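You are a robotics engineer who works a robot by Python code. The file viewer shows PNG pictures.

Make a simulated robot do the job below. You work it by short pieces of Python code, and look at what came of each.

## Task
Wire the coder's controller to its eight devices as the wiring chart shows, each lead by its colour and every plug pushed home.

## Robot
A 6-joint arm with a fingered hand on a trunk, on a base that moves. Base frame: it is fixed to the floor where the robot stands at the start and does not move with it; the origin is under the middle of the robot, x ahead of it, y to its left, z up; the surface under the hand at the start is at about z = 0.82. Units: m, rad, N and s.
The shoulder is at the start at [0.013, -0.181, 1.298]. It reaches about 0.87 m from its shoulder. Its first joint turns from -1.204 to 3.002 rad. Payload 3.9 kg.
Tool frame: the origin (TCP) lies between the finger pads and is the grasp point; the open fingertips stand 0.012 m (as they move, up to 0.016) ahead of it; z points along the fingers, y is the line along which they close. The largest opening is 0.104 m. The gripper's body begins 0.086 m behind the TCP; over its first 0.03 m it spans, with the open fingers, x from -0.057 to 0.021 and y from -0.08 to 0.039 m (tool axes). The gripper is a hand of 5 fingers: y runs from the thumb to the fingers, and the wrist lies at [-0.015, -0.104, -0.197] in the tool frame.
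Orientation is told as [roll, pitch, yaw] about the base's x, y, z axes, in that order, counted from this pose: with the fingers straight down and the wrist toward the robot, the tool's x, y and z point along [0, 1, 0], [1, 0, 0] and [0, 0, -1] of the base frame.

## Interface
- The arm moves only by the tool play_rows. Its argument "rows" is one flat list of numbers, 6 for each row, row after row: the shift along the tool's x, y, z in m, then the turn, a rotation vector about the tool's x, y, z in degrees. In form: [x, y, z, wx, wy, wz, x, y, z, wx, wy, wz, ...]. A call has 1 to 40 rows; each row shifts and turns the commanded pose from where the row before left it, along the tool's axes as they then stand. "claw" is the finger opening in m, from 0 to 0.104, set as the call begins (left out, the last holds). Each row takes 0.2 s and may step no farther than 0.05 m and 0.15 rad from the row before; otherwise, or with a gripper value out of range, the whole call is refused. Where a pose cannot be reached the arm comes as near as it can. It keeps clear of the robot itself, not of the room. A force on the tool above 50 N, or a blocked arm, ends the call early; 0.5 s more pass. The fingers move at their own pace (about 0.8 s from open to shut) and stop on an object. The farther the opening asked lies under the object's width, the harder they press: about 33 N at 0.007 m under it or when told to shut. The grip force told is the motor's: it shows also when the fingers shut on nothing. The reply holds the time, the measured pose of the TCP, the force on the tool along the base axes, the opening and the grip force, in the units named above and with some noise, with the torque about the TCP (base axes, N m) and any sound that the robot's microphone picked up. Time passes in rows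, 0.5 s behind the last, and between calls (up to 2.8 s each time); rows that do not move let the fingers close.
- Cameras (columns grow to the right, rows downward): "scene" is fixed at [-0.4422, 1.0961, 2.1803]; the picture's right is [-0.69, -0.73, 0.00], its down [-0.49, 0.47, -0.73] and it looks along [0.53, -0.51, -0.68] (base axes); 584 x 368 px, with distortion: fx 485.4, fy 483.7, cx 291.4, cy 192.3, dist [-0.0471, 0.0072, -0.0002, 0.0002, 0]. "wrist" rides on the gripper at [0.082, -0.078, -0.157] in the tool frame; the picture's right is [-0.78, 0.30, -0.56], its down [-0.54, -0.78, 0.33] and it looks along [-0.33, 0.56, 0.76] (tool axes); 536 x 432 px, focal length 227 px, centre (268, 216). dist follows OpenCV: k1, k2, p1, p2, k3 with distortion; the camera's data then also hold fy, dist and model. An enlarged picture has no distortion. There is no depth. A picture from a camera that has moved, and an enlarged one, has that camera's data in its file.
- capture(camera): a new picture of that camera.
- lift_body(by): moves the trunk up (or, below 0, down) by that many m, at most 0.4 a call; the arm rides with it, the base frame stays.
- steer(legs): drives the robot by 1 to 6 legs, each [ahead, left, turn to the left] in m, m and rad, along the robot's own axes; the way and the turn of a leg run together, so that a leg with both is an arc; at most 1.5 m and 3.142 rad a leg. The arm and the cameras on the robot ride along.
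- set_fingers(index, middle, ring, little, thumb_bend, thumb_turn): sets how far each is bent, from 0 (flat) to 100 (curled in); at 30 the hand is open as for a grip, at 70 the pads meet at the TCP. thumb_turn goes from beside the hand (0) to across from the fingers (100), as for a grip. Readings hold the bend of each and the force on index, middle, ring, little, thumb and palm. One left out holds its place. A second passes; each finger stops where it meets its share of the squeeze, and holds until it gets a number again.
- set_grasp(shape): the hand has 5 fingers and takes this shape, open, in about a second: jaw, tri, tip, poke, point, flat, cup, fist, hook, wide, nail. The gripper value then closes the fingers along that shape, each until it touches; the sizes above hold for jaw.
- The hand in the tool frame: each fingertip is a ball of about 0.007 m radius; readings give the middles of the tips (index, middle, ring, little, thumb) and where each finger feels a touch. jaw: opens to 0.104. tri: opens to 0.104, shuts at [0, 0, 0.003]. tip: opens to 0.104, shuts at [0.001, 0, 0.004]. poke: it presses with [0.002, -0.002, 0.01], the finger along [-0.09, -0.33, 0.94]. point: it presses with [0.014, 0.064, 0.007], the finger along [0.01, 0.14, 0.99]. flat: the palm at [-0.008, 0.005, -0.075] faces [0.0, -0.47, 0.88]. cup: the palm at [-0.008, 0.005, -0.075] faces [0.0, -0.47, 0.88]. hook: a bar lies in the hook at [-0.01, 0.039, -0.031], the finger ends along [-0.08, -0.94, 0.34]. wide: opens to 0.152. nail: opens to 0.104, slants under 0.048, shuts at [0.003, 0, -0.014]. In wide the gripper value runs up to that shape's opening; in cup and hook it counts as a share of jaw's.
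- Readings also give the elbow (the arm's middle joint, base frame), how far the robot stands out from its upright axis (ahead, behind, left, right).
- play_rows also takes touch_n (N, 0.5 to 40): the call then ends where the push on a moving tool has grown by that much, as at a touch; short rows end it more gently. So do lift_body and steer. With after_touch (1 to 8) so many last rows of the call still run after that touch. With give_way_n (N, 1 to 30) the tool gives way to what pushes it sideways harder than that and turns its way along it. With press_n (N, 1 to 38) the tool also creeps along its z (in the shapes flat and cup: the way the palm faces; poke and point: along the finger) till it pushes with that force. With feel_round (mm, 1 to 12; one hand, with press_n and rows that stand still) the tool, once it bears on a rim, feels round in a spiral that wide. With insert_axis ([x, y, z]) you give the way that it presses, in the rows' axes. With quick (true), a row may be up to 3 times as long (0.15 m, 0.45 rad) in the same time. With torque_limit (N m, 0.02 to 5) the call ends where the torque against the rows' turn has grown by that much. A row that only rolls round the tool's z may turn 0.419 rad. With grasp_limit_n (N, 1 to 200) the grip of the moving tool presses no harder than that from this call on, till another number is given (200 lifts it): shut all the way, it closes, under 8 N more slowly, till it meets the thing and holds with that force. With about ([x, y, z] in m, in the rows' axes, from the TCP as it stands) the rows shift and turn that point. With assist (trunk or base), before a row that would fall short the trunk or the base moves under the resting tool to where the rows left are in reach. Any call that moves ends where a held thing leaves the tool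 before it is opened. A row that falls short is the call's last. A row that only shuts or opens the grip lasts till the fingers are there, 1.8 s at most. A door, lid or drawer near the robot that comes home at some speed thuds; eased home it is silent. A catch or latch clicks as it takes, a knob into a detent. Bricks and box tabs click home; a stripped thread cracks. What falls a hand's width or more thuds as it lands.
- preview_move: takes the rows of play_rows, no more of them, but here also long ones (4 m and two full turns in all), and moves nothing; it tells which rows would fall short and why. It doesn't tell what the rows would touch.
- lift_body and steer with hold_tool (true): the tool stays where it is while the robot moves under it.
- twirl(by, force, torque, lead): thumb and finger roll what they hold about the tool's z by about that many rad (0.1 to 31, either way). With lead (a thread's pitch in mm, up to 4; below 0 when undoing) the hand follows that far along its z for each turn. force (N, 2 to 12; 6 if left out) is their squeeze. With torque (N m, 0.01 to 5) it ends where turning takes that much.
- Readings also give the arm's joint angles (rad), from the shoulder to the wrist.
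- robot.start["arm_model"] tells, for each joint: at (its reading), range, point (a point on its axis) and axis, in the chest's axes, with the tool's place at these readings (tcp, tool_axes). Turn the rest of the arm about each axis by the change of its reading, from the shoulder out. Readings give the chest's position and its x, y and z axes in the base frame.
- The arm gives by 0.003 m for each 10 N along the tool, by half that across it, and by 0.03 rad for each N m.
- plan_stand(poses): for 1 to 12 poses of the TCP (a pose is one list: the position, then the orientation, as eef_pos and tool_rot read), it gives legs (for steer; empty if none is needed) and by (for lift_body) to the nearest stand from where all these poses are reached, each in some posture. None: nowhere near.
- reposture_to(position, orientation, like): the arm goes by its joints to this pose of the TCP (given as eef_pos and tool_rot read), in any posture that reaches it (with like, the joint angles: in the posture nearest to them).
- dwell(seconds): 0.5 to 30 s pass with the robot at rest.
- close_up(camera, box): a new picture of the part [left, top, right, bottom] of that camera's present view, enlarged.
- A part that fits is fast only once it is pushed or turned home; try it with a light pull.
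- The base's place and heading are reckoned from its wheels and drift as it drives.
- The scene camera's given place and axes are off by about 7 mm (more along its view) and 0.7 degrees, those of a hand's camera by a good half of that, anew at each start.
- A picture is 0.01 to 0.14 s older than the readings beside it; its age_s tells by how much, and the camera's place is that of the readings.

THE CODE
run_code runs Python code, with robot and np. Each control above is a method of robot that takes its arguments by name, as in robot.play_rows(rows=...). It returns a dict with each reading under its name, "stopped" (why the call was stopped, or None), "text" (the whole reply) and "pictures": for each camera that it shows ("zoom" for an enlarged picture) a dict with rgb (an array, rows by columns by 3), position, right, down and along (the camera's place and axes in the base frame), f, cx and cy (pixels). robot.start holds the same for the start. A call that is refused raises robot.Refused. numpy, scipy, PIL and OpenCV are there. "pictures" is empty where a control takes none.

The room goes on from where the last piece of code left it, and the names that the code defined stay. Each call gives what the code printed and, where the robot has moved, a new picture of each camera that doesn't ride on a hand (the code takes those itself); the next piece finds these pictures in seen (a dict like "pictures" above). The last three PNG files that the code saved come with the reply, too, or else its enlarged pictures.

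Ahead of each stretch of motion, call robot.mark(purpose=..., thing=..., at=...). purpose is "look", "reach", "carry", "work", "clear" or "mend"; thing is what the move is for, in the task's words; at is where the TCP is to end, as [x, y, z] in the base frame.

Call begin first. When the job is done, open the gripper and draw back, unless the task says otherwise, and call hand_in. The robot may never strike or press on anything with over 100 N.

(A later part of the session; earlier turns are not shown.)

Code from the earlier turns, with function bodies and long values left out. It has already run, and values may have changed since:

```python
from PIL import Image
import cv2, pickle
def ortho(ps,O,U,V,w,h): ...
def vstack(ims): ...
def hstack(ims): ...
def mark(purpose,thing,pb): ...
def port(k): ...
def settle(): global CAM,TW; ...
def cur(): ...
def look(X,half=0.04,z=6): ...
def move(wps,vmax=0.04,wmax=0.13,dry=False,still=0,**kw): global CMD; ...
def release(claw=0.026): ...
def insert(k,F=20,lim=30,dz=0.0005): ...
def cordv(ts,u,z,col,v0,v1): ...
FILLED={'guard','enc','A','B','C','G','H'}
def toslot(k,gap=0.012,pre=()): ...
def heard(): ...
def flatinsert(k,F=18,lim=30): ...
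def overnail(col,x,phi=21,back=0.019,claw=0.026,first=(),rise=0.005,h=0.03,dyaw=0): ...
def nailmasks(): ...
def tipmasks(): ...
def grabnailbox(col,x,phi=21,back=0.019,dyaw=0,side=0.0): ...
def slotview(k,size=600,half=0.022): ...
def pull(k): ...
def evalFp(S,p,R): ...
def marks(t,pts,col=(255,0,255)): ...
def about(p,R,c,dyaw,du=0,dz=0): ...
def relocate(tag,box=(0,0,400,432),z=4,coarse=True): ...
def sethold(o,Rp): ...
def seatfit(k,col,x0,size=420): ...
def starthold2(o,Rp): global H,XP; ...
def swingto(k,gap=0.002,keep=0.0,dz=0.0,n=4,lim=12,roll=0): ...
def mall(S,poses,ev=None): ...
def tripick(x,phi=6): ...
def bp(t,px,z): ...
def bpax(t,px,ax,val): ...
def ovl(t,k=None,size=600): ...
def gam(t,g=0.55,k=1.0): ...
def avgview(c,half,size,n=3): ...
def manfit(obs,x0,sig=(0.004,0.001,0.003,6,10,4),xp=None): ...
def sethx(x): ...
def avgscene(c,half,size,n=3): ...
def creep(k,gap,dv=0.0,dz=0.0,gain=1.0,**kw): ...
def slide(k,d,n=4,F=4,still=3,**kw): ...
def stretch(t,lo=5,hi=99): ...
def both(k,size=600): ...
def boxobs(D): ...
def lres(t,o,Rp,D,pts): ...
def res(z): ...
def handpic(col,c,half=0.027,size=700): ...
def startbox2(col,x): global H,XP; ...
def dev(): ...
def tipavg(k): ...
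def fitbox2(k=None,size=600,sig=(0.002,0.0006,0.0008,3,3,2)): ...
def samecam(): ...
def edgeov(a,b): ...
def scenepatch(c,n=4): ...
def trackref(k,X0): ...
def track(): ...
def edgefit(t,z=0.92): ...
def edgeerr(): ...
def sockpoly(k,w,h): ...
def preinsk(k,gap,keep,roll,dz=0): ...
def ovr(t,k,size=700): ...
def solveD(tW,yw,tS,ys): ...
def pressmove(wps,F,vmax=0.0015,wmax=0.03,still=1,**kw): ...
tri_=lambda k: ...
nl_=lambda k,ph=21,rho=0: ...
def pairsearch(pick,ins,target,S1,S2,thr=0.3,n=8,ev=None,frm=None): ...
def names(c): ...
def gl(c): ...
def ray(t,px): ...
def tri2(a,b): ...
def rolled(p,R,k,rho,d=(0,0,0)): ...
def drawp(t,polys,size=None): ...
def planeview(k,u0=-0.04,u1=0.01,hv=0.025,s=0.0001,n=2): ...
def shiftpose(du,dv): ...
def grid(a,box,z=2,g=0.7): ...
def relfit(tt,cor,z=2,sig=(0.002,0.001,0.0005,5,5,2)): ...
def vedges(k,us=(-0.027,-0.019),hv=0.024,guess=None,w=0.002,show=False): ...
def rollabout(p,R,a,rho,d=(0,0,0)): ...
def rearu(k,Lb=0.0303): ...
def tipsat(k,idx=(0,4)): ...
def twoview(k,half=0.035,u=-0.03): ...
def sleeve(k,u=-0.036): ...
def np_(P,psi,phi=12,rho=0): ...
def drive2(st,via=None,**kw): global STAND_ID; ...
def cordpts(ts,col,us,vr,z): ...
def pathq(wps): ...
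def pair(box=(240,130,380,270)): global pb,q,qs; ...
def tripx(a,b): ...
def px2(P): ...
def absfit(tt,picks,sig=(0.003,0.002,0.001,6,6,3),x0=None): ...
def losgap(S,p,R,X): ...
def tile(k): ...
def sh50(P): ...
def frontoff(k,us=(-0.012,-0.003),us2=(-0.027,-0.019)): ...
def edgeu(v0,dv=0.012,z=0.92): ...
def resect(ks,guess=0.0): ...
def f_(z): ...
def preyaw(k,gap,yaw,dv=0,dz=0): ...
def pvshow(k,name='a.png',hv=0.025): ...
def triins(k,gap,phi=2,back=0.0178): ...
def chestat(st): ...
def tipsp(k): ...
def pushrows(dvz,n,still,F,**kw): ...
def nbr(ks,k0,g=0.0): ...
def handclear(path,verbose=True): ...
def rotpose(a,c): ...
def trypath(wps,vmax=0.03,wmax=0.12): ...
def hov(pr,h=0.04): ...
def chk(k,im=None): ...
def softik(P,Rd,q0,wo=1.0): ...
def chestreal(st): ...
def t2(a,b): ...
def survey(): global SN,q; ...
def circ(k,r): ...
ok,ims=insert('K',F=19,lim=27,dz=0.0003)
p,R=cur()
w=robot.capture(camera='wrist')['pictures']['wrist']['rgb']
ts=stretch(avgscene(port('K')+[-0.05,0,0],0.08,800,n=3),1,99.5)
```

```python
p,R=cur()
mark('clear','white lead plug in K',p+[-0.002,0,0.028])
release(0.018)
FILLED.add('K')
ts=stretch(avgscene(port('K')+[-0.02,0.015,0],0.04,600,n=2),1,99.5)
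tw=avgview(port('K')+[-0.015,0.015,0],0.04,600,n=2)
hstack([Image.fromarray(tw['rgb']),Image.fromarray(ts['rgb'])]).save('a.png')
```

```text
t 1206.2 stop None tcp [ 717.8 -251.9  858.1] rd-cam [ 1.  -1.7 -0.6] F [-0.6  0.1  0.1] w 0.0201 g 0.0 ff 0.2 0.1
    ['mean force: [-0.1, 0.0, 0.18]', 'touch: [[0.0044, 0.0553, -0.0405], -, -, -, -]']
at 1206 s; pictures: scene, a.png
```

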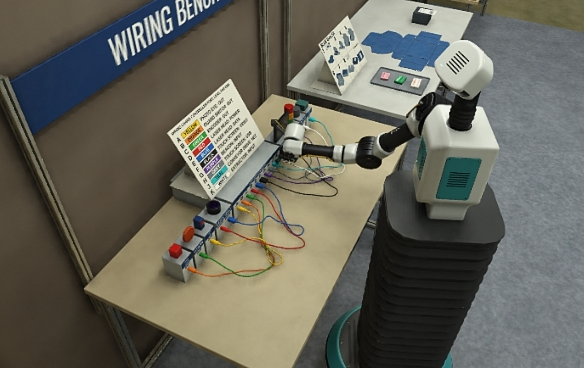

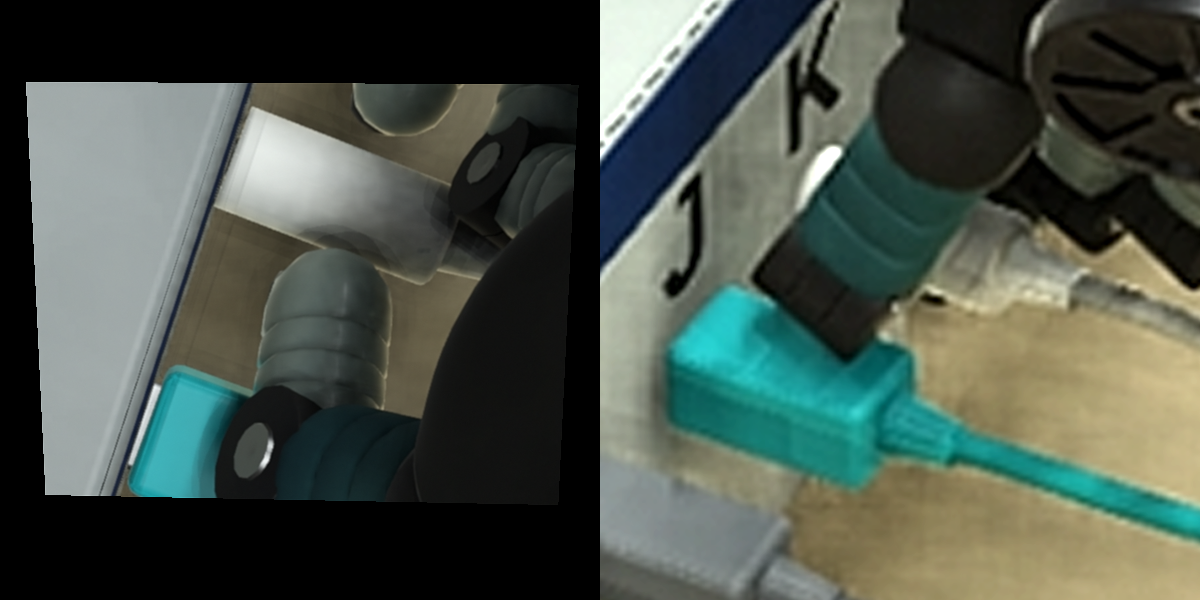

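```python
p,R=cur()
move([(p+[-0.001,0.0,0.014],R),(p+[-0.004,0,0.034],R)],vmax=0.012)
settle()
ims=[]
for k in ('K','J','H','G','video','usb'):
    pvshow(k,'t.png',hv=0.018); ims.append(Image.open('t.png').copy().crop((330,0,780,360)))
vstack([hstack(ims[:3]),hstack(ims[3:])]).save('a.png')
Image.fromarray(CAM['rgb']).resize((1072,864),Image.LANCZOS).save('b.png')
import os; os.remove('t.png')
```

```text
t 1207.7 stop None tcp [ 713.2 -252.6  890.2] rd-cam [-0.3 -1.9  1.5] F [ 0.1 -0.5  0.4] w 0.0186 g 0.0 ff 0.0 0.1
    miss mm [-0.7 -0.7 -1.9] deg [ 0.02 -0.06 -0.05] margin 0.59
cam-port [-0.007  0.01   0.218] tcp-port [-0.022  0.004  0.02 ]
cam-port [-0.007 -0.027  0.218] tcp-port [-0.022 -0.033  0.02 ]
cam-port [-0.007 -0.065  0.218] tcp-port [-0.022 -0.07   0.02 ]
cam-port [-0.007 -0.102  0.218] tcp-port [-0.022 -0.107  0.02 ]
cam-port [-0.007  0.081  0.218] tcp-port [-0.022  0.075  0.02 ]
cam-port [-0.007  0.137  0.218] tcp-port [-0.022  0.131  0.02 ]
at 1208 s; pictures: scene, a.png, b.png
```

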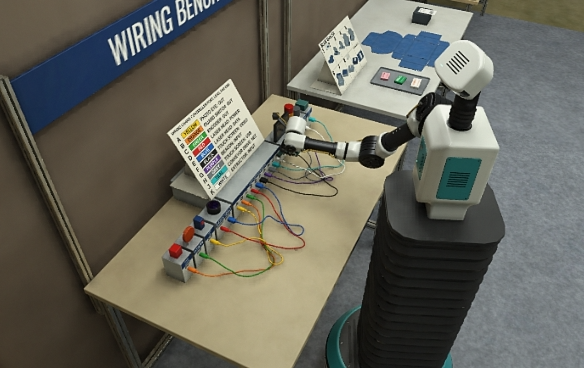

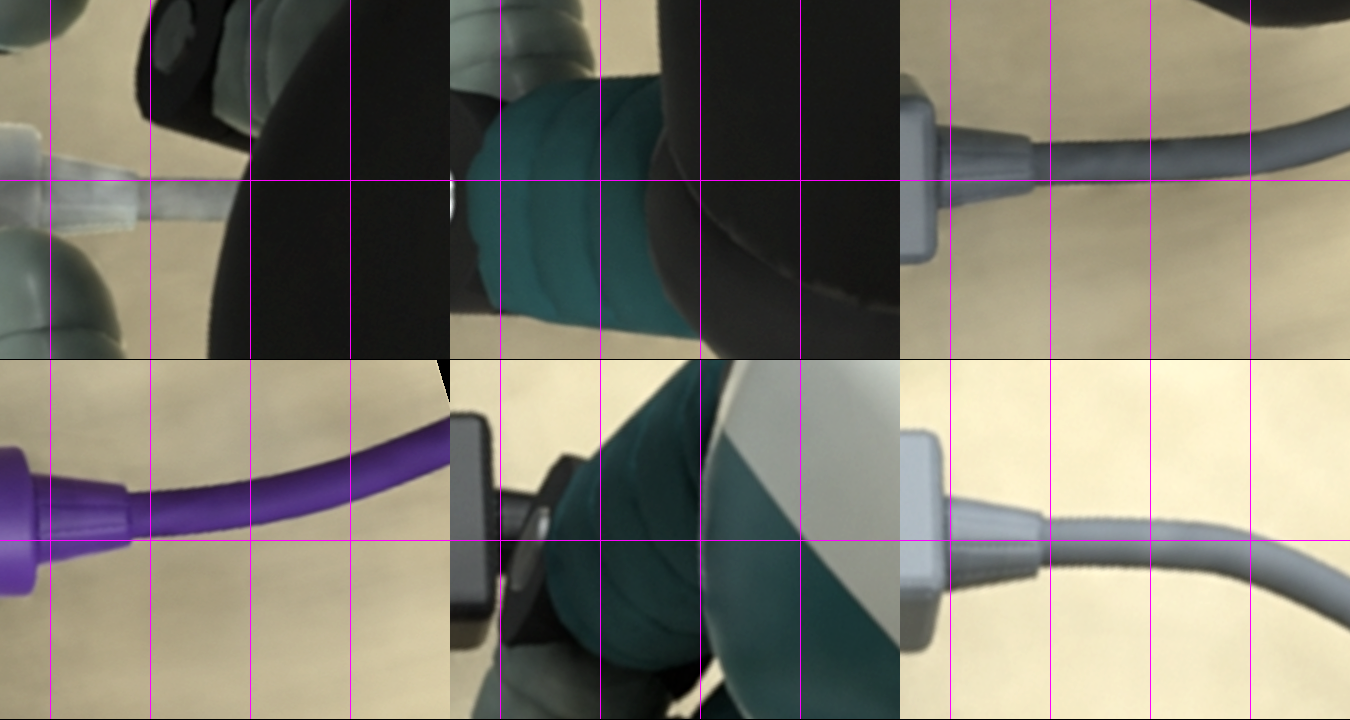

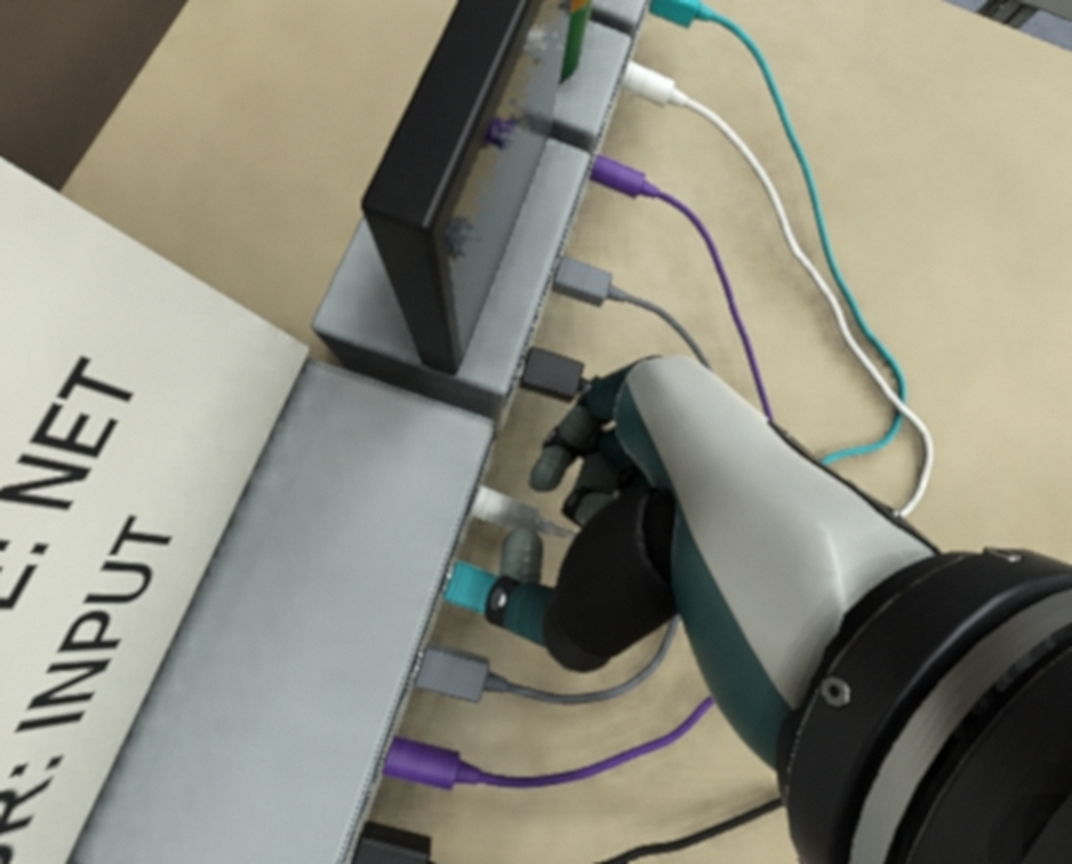

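```python
def seats(keys,name='a.png',ncol=3,hv=0.018):
    ims=[]
    for k in keys:
        pvshow(k,'/tmp/t_seat.png',hv=hv); im=Image.open('/tmp/t_seat.png').copy().crop((0,0,440,int(hv*2e4)))
        a=np.array(im); cv2.putText(a,k,(5,25),cv2.FONT_HERSHEY_SIMPLEX,0.9,(255,255,0),2); ims.append(Image.fromarray(a))
    while len(ims)%ncol: ims.append(Image.new('RGB',ims[0].size))
    vstack([hstack(ims[i:i+ncol]) for i in range(0,len(ims),ncol)]).save(name)
seats(('K','J','H','G','video','usb','beacon','extr','F'))
```

```text
cam-port [-0.007  0.01   0.218] tcp-port [-0.022  0.004  0.02 ]
cam-port [-0.007 -0.027  0.218] tcp-port [-0.022 -0.033  0.02 ]
cam-port [-0.007 -0.065  0.218] tcp-port [-0.022 -0.07   0.02 ]
cam-port [-0.007 -0.102  0.218] tcp-port [-0.022 -0.107  0.02 ]
cam-port [-0.007  0.081  0.218] tcp-port [-0.022  0.075  0.02 ]
cam-port [-0.007  0.137  0.218] tcp-port [-0.022  0.131  0.02 ]
cam-port [-0.007  0.209  0.218] tcp-port [-0.022  0.203  0.02 ]
cam-port [-0.007  0.279  0.218] tcp-port [-0.022  0.274  0.02 ]
cam-port [-0.007 -0.139  0.218] tcp-port [-0.022 -0.144  0.02 ]
at 1208 s; pictures: t_seat.png, a.png
```

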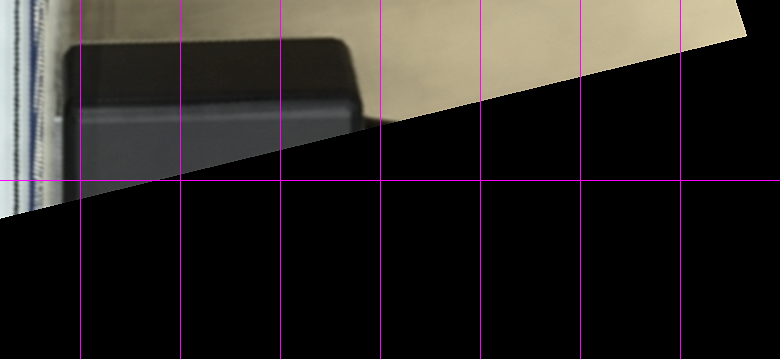

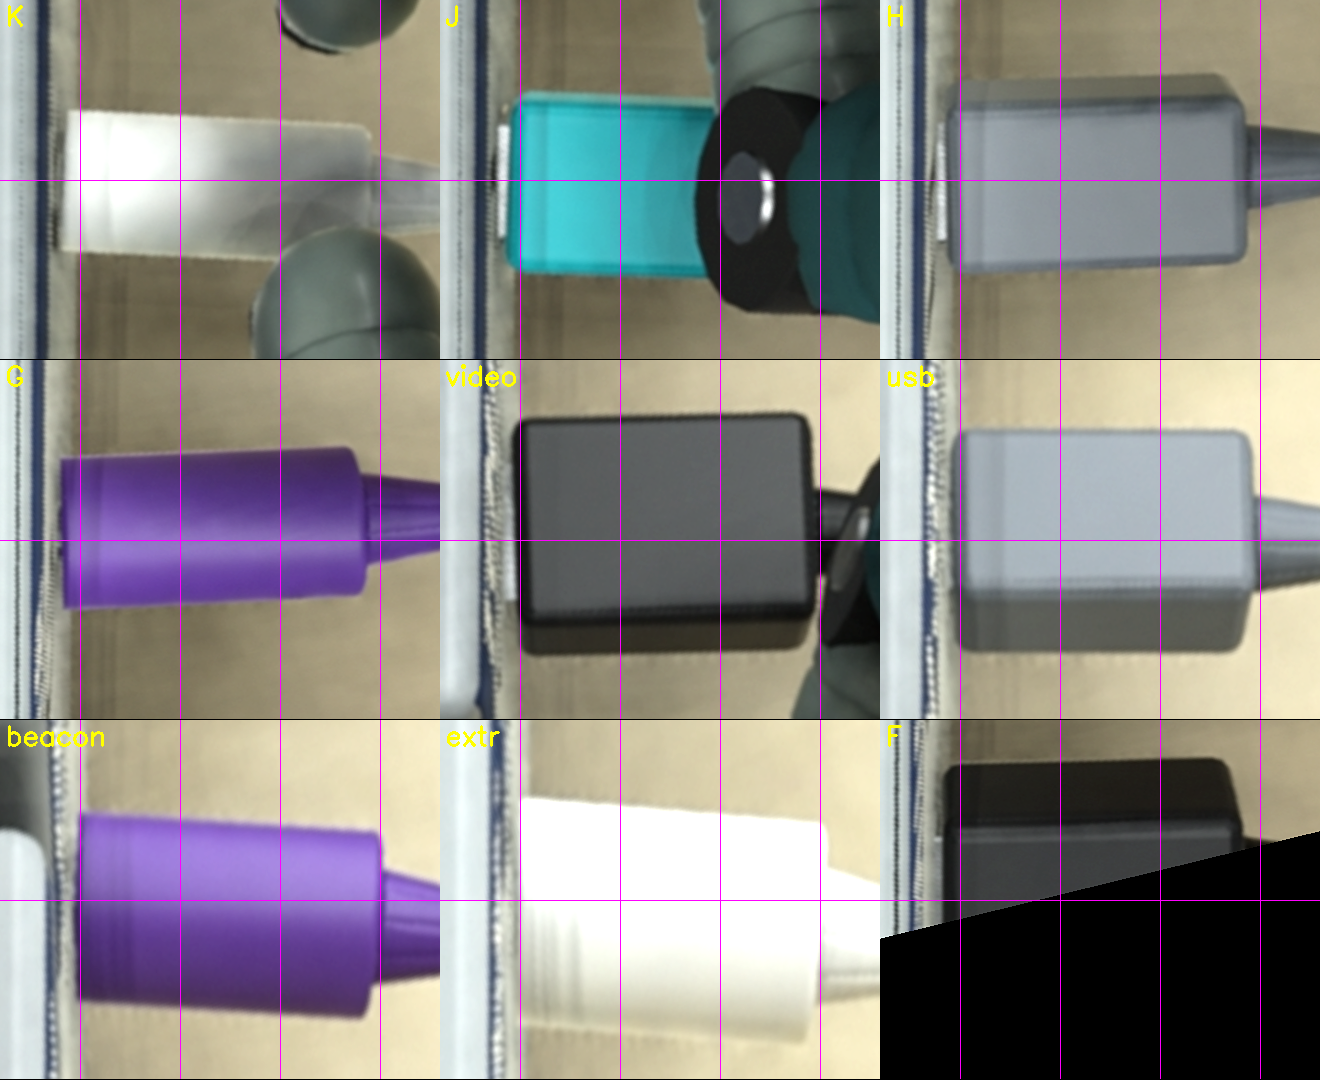

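```python
def sliver(k,n=4,s=0.00003,u0=-0.006,u1=0.006,hv=0.012):
    P=port(k); o=P+[u1,-hv,0]; W=int((u1-u0)/s); Hh=int(2*hv/s)
    ims=[ortho([look(P,z=6)],o,np.array([-s,0,0]),np.array([0,s,0]),W,Hh) for _ in range(n)]
    im=np.mean(ims,0); im=np.clip(im*1.3,0,255).astype(np.uint8)
    for i in range(13): cv2.line(im,(int(i*0.001/s),0),(int(i*0.001/s),15),(255,0,255),1)
    cv2.putText(im,k,(5,50),cv2.FONT_HERSHEY_SIMPLEX,0.9,(255,255,0),2)
    return Image.fromarray(im)
hstack([sliver(k) for k in ('K','J','H','G')]).save('a.png')
hstack([sliver(k) for k in ('video','usb','beacon','conv')]).save('b.png')
```

```text
at 1208 s; pictures: a.png, b.png
```

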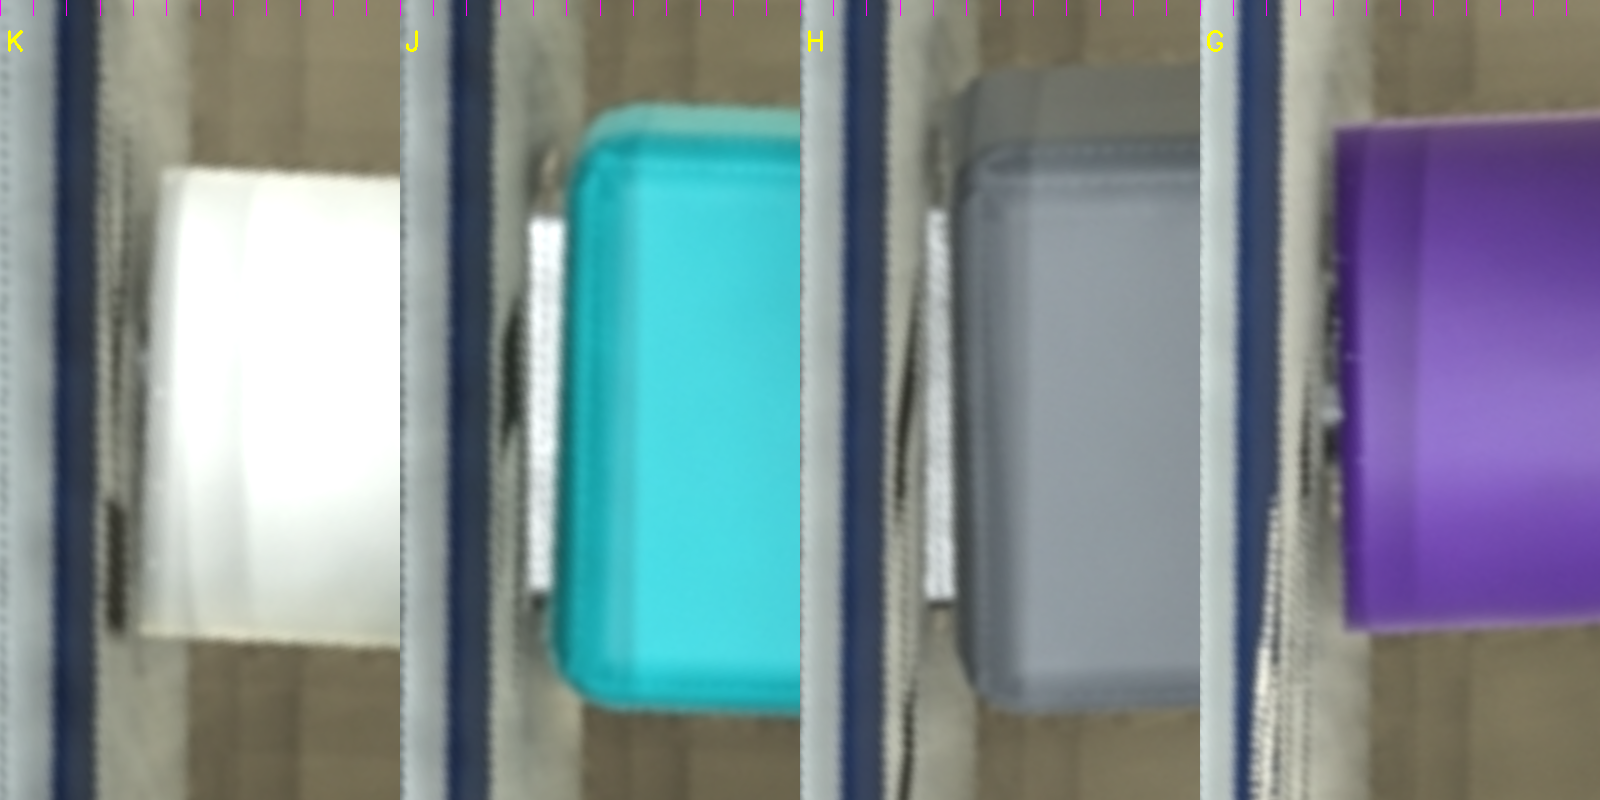

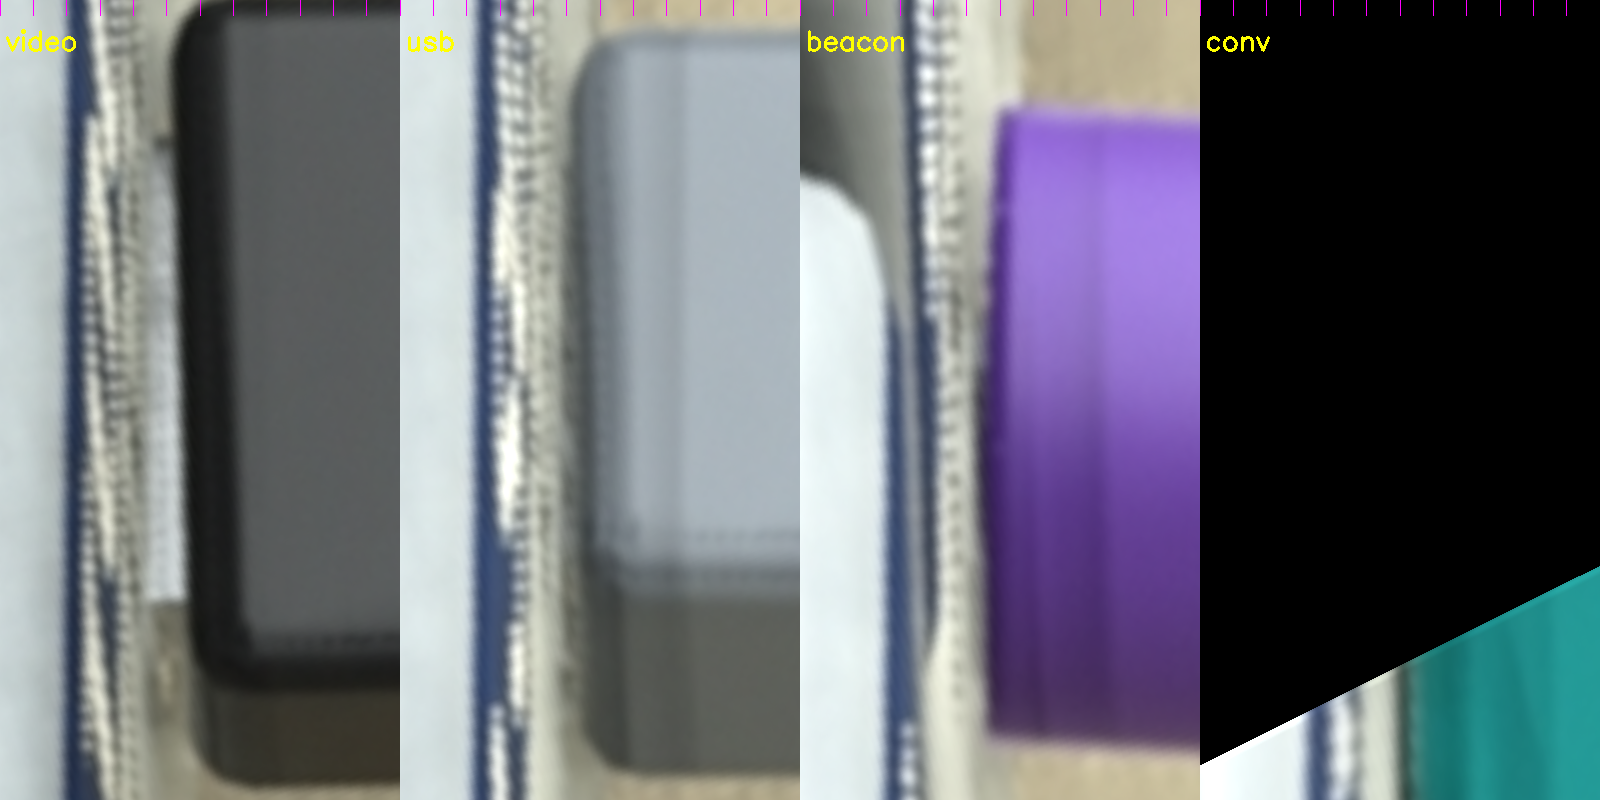

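```python
def sc(k,h=0.028,px=400,n=4):
    t=stretch(avgscene(port(k)+[-0.012,0,0],h,px,n=n),1,99.5); a=t['rgb'].copy()
    cv2.putText(a,k,(5,25),cv2.FONT_HERSHEY_SIMPLEX,0.9,(255,0,255),2); return Image.fromarray(a)
vstack([hstack([sc(k) for k in ('guard','enc','photo')]),hstack([sc(k) for k in ('power','data','A')])]).save('a.png')
vstack([hstack([sc(k) for k in ('B','C','D')]),hstack([sc(k) for k in ('E','F','G')])]).save('b.png')
```

```text
at 1208 s; pictures: a.png, b.png
```

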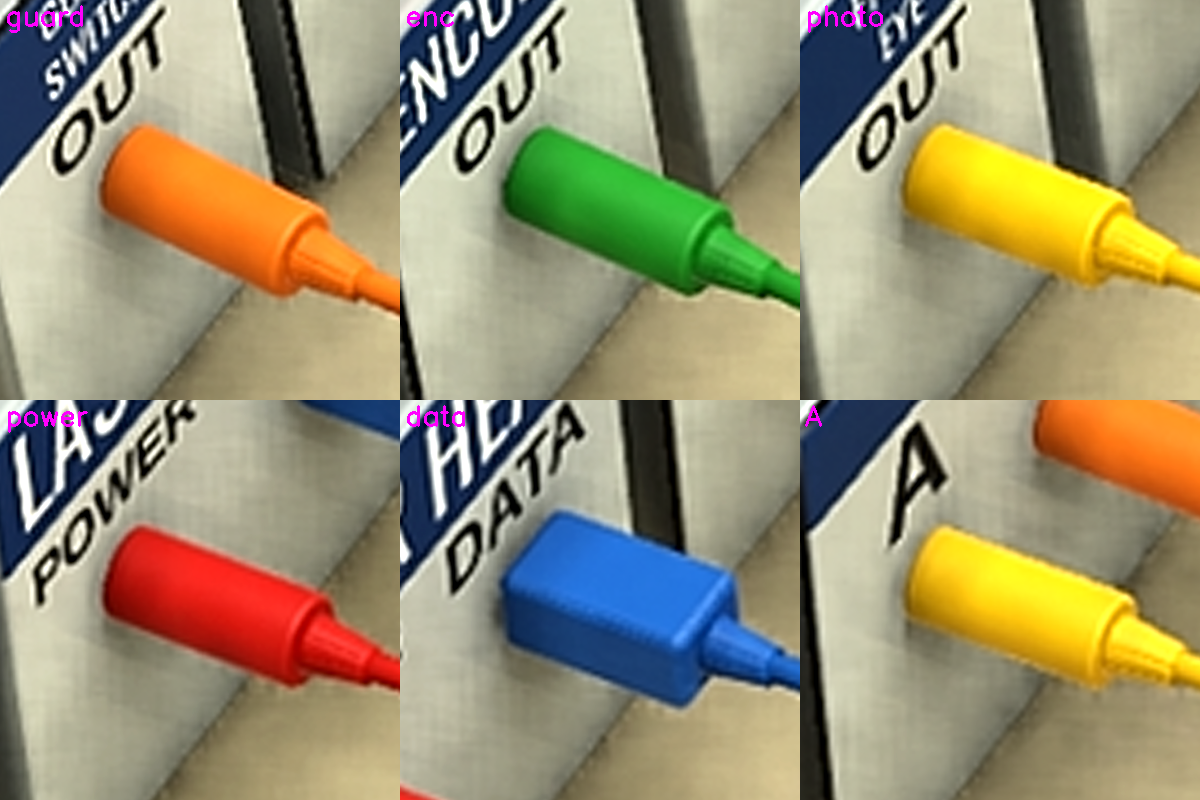

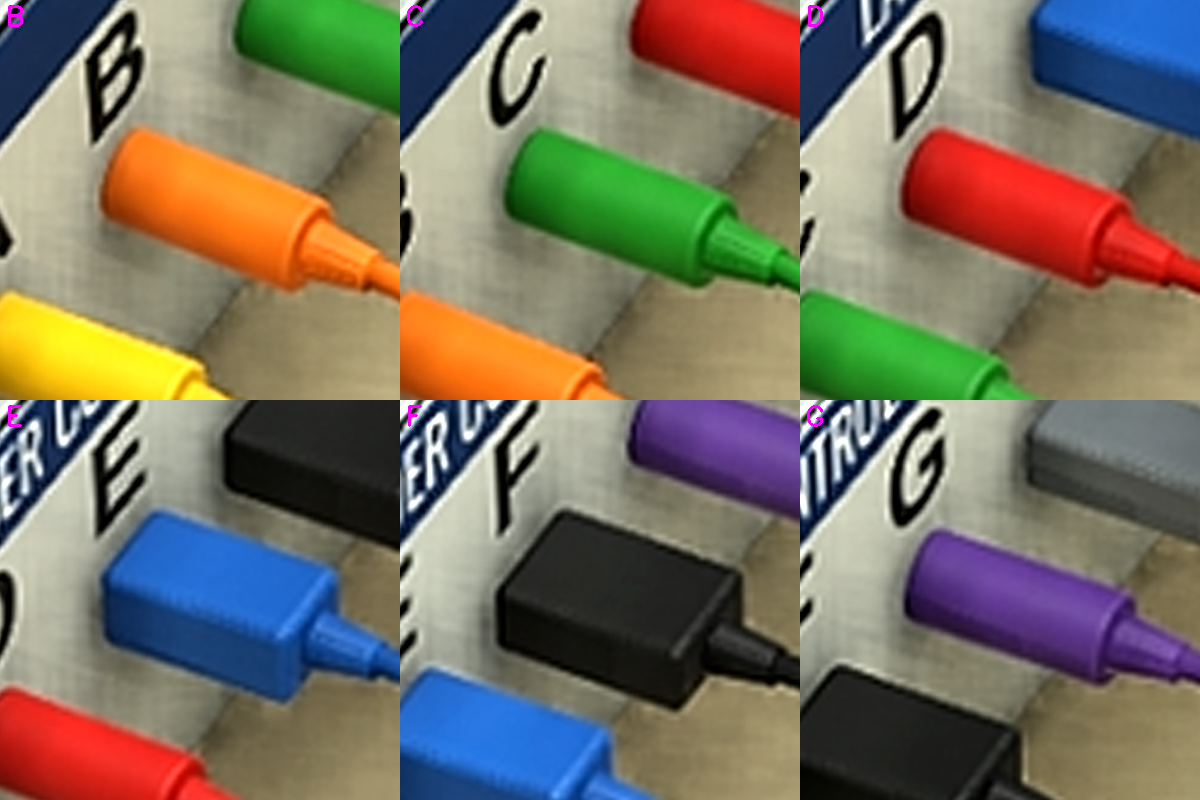

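```python
p,R=cur()
goal=p+[-0.012,0,0.12]
mark('clear','wired controller and devices',goal)
move([(p+[-0.004,0,0.04],R),(goal,R)],vmax=0.035)
settle()
seats(('conv','extr','beacon','usb','video','K','J','H','F'))
Image.fromarray(CAM['rgb']).resize((1072,864),Image.LANCZOS).save('b.png')
os.remove('/tmp/t_seat.png')
```

```text
t 1209.0 stop None tcp [ 700.1 -249.4 1013. ] rd-cam [ 1.2 -5.6  0.2] F [-0.6 -0.2  1.1] w 0.0186 g 0.1 ff 0.0 0.0
    miss mm [-1.   3.2  2.8] deg [ 0.06  0.11 -0.03] margin 0.23
cam-port [-0.019  0.352  0.341] tcp-port [-0.035  0.347  0.142]
cam-port [-0.019  0.282  0.341] tcp-port [-0.035  0.277  0.142]
cam-port [-0.019  0.212  0.341] tcp-port [-0.035  0.207  0.142]
cam-port [-0.019  0.14   0.341] tcp-port [-0.035  0.134  0.142]
cam-port [-0.019  0.084  0.341] tcp-port [-0.035  0.078  0.142]
cam-port [-0.019  0.013  0.341] tcp-port [-0.035  0.007  0.142]
cam-port [-0.019 -0.024  0.341] tcp-port [-0.035 -0.03   0.142]
cam-port [-0.019 -0.061  0.341] tcp-port [-0.035 -0.067  0.142]
cam-port [-0.019 -0.136  0.341] tcp-port [-0.035 -0.141  0.142]
at 1209 s; pictures: scene, a.png, b.png
```

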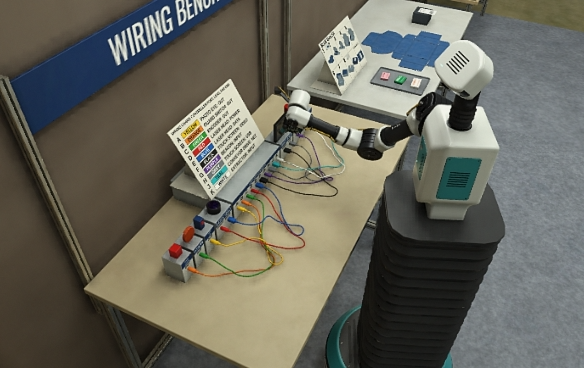

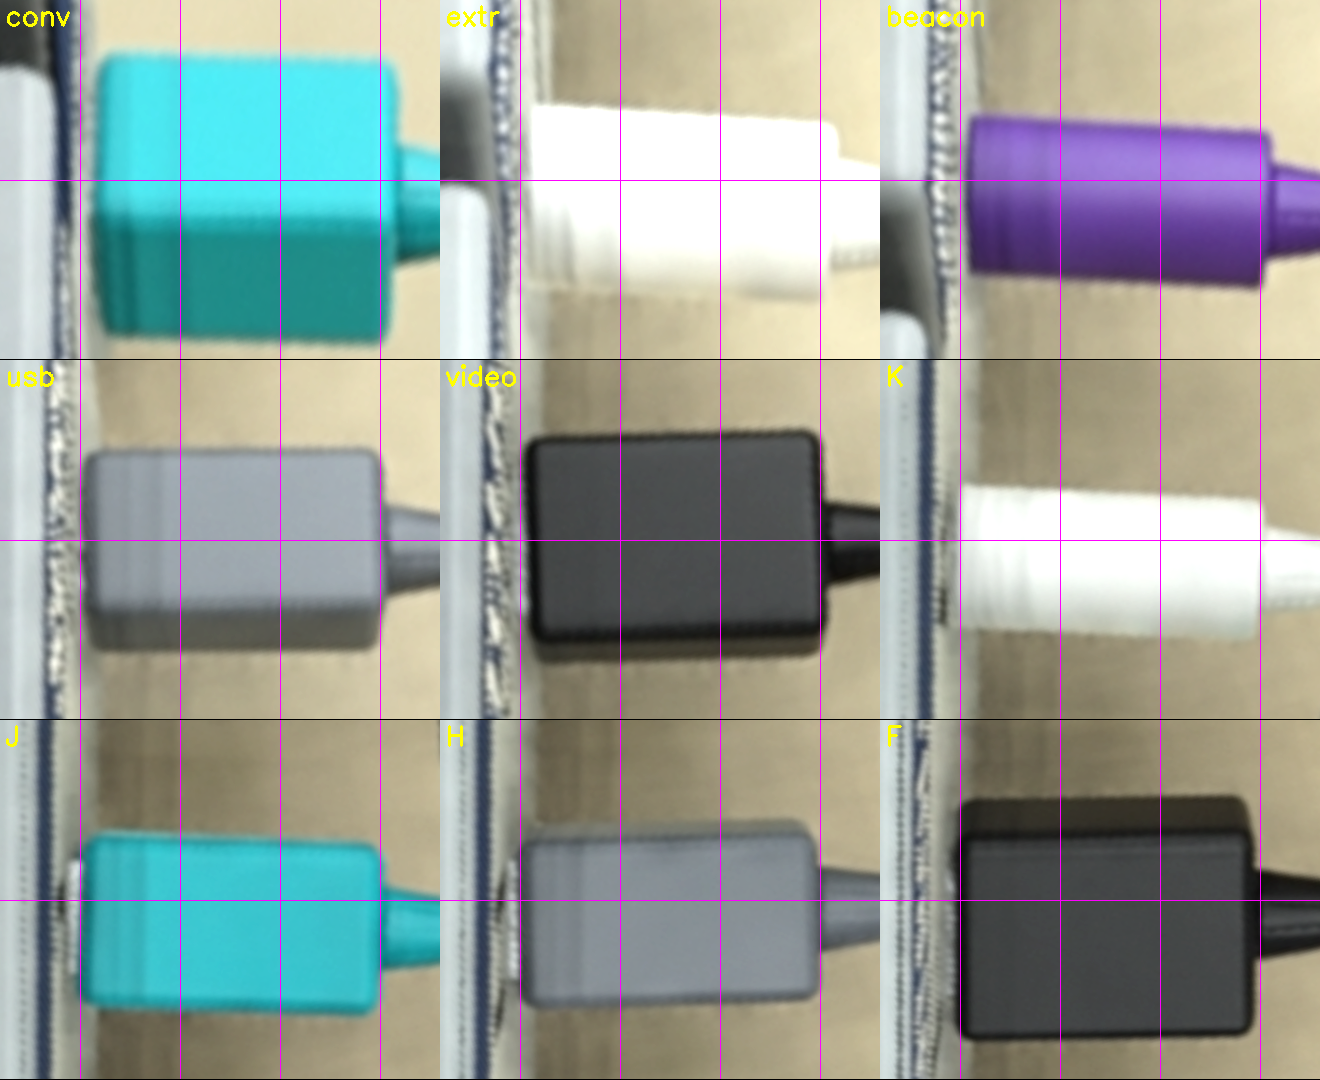

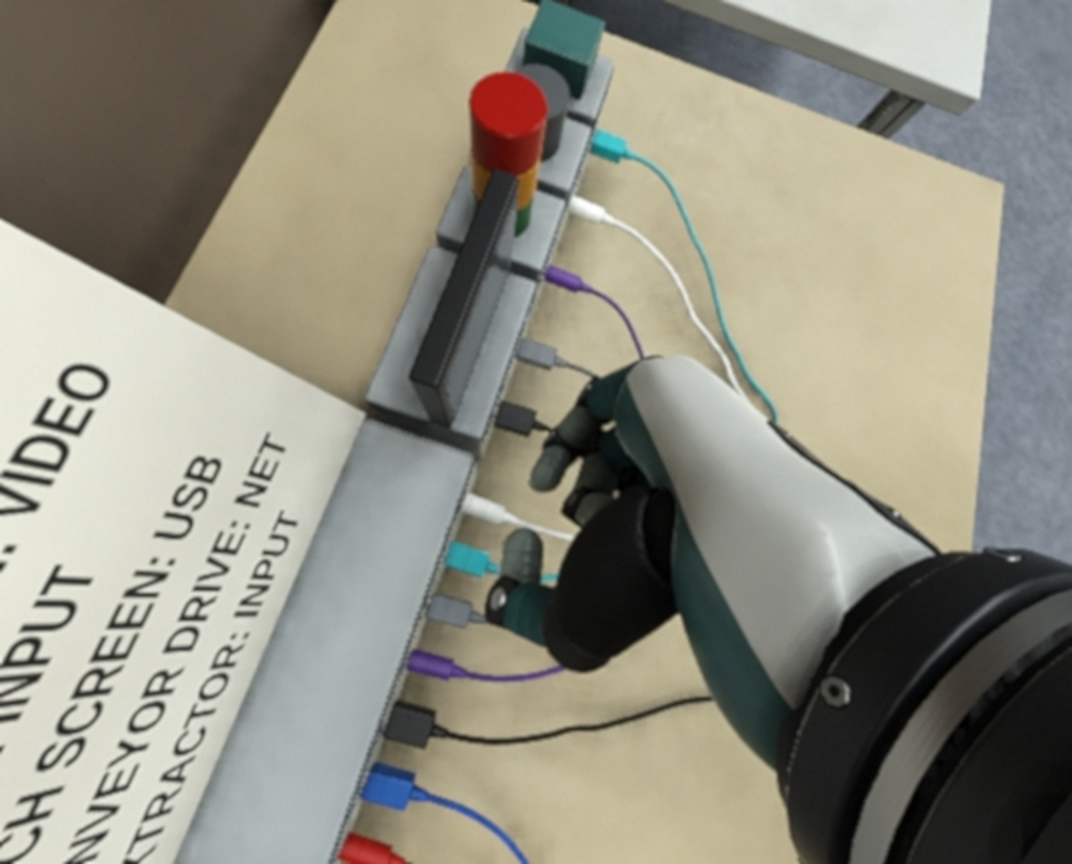

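```python
hstack([sliver(k,n=5) for k in ('conv','J','F','E')]).save('a.png')
q=robot.close_up(camera='scene',box=[160,72,275,200])['pictures']['zoom']
Image.fromarray(q['rgb']).resize((920,1024),Image.LANCZOS).save('b.png')
p,R=cur()
for g in ([0.60,-0.27,1.03],[0.58,-0.30,1.02],[0.62,-0.28,1.02]):
    print(g); move([(np.array(g),R)],vmax=0.04,dry=True)
```

```text
[0.6, -0.27, 1.03]
path n 5 margin 0.08 err 0.0000 elbow z 1.089 maxdq 0.15 qend [ 0.1   0.73  2.01  0.34 -1.93  2.33]
every row is in reach
[0.58, -0.3, 1.02]
path n 5 margin 0.15 err 0.0000 elbow z 1.091 maxdq 0.20 qend [-0.16  1.05  2.09  0.6  -1.71  2.59]
every row is in reach
[0.62, -0.28, 1.02]
path n 4 margin 0.13 err 0.0000 elbow z 1.090 maxdq 0.15 qend [ 0.14  0.71  1.9   0.31 -1.87  2.27]
every row is in reach
at 1209 s; pictures: scene, a.png, b.png
```

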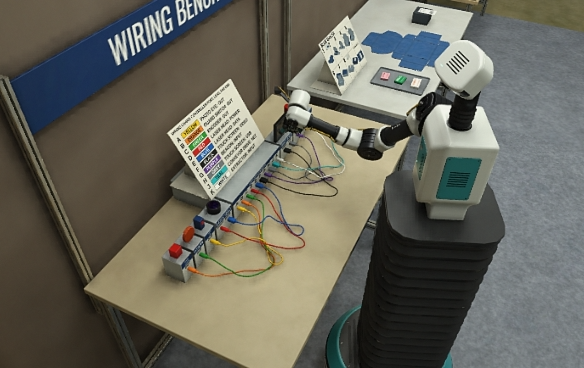

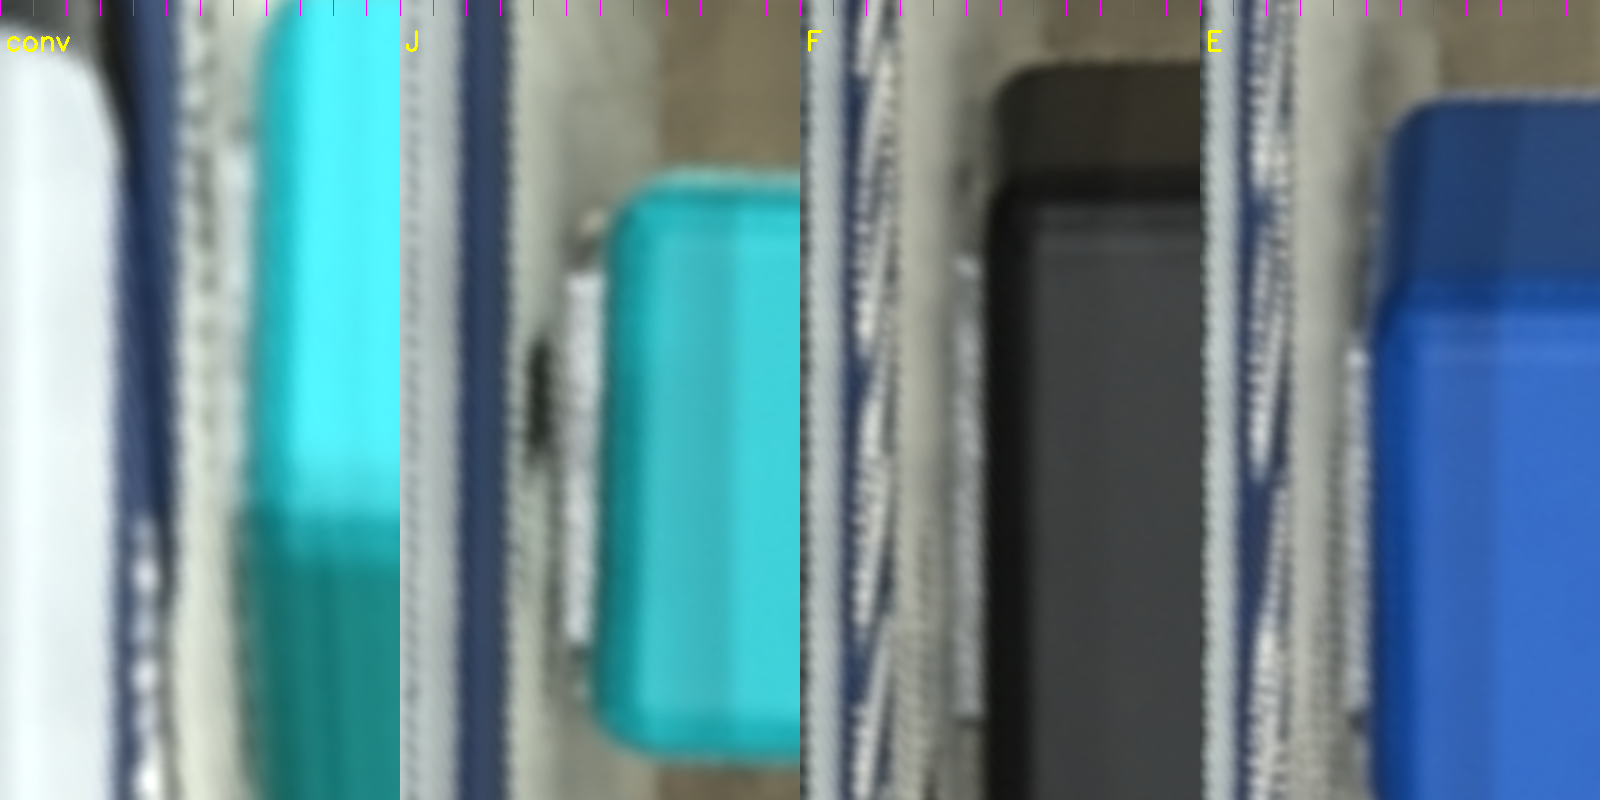

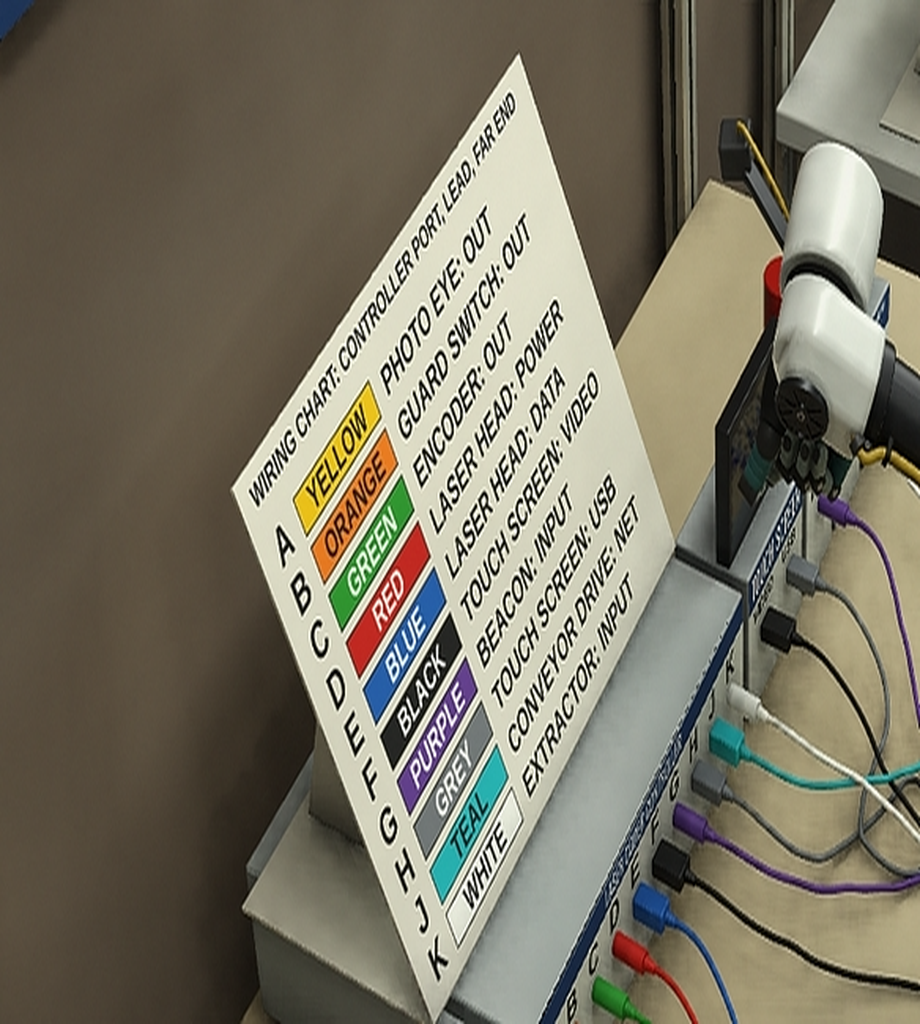

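```python
p,R=cur(); goal=np.array([0.60,-0.29,1.02])
mark('clear','wired controller and devices',goal)
move([(goal,R)],vmax=0.025,claw=0.104)
settle()
q=robot.close_up(camera='scene',box=[150,90,390,300])['pictures']['zoom']
h,w=q['rgb'].shape[:2]
Image.fromarray(q['rgb']).resize((w*2,h*2),Image.LANCZOS).save('a.png')
vstack([hstack([sc(k,px=330) for k in ('H','J','K','video')]),hstack([sc(k,px=330) for k in ('usb','beacon','extr','conv')])]).save('b.png')
Image.fromarray(CAM['rgb']).resize((1072,864),Image.LANCZOS).save('c.png')
```

```text
t 1210.8 stop None tcp [ 597.1 -290.4 1018.9] rd-cam [ 2.4 -4.3  1. ] F [-1.   0.2  0.2] w 0.104 g 0.1 ff 0.0 0.1
    miss mm [-2.9 -0.4 -1.1] deg [-0.14 -0.17 -0.18] margin 0.14
at 1211 s; pictures: scene, a.png, b.png, c.png
```

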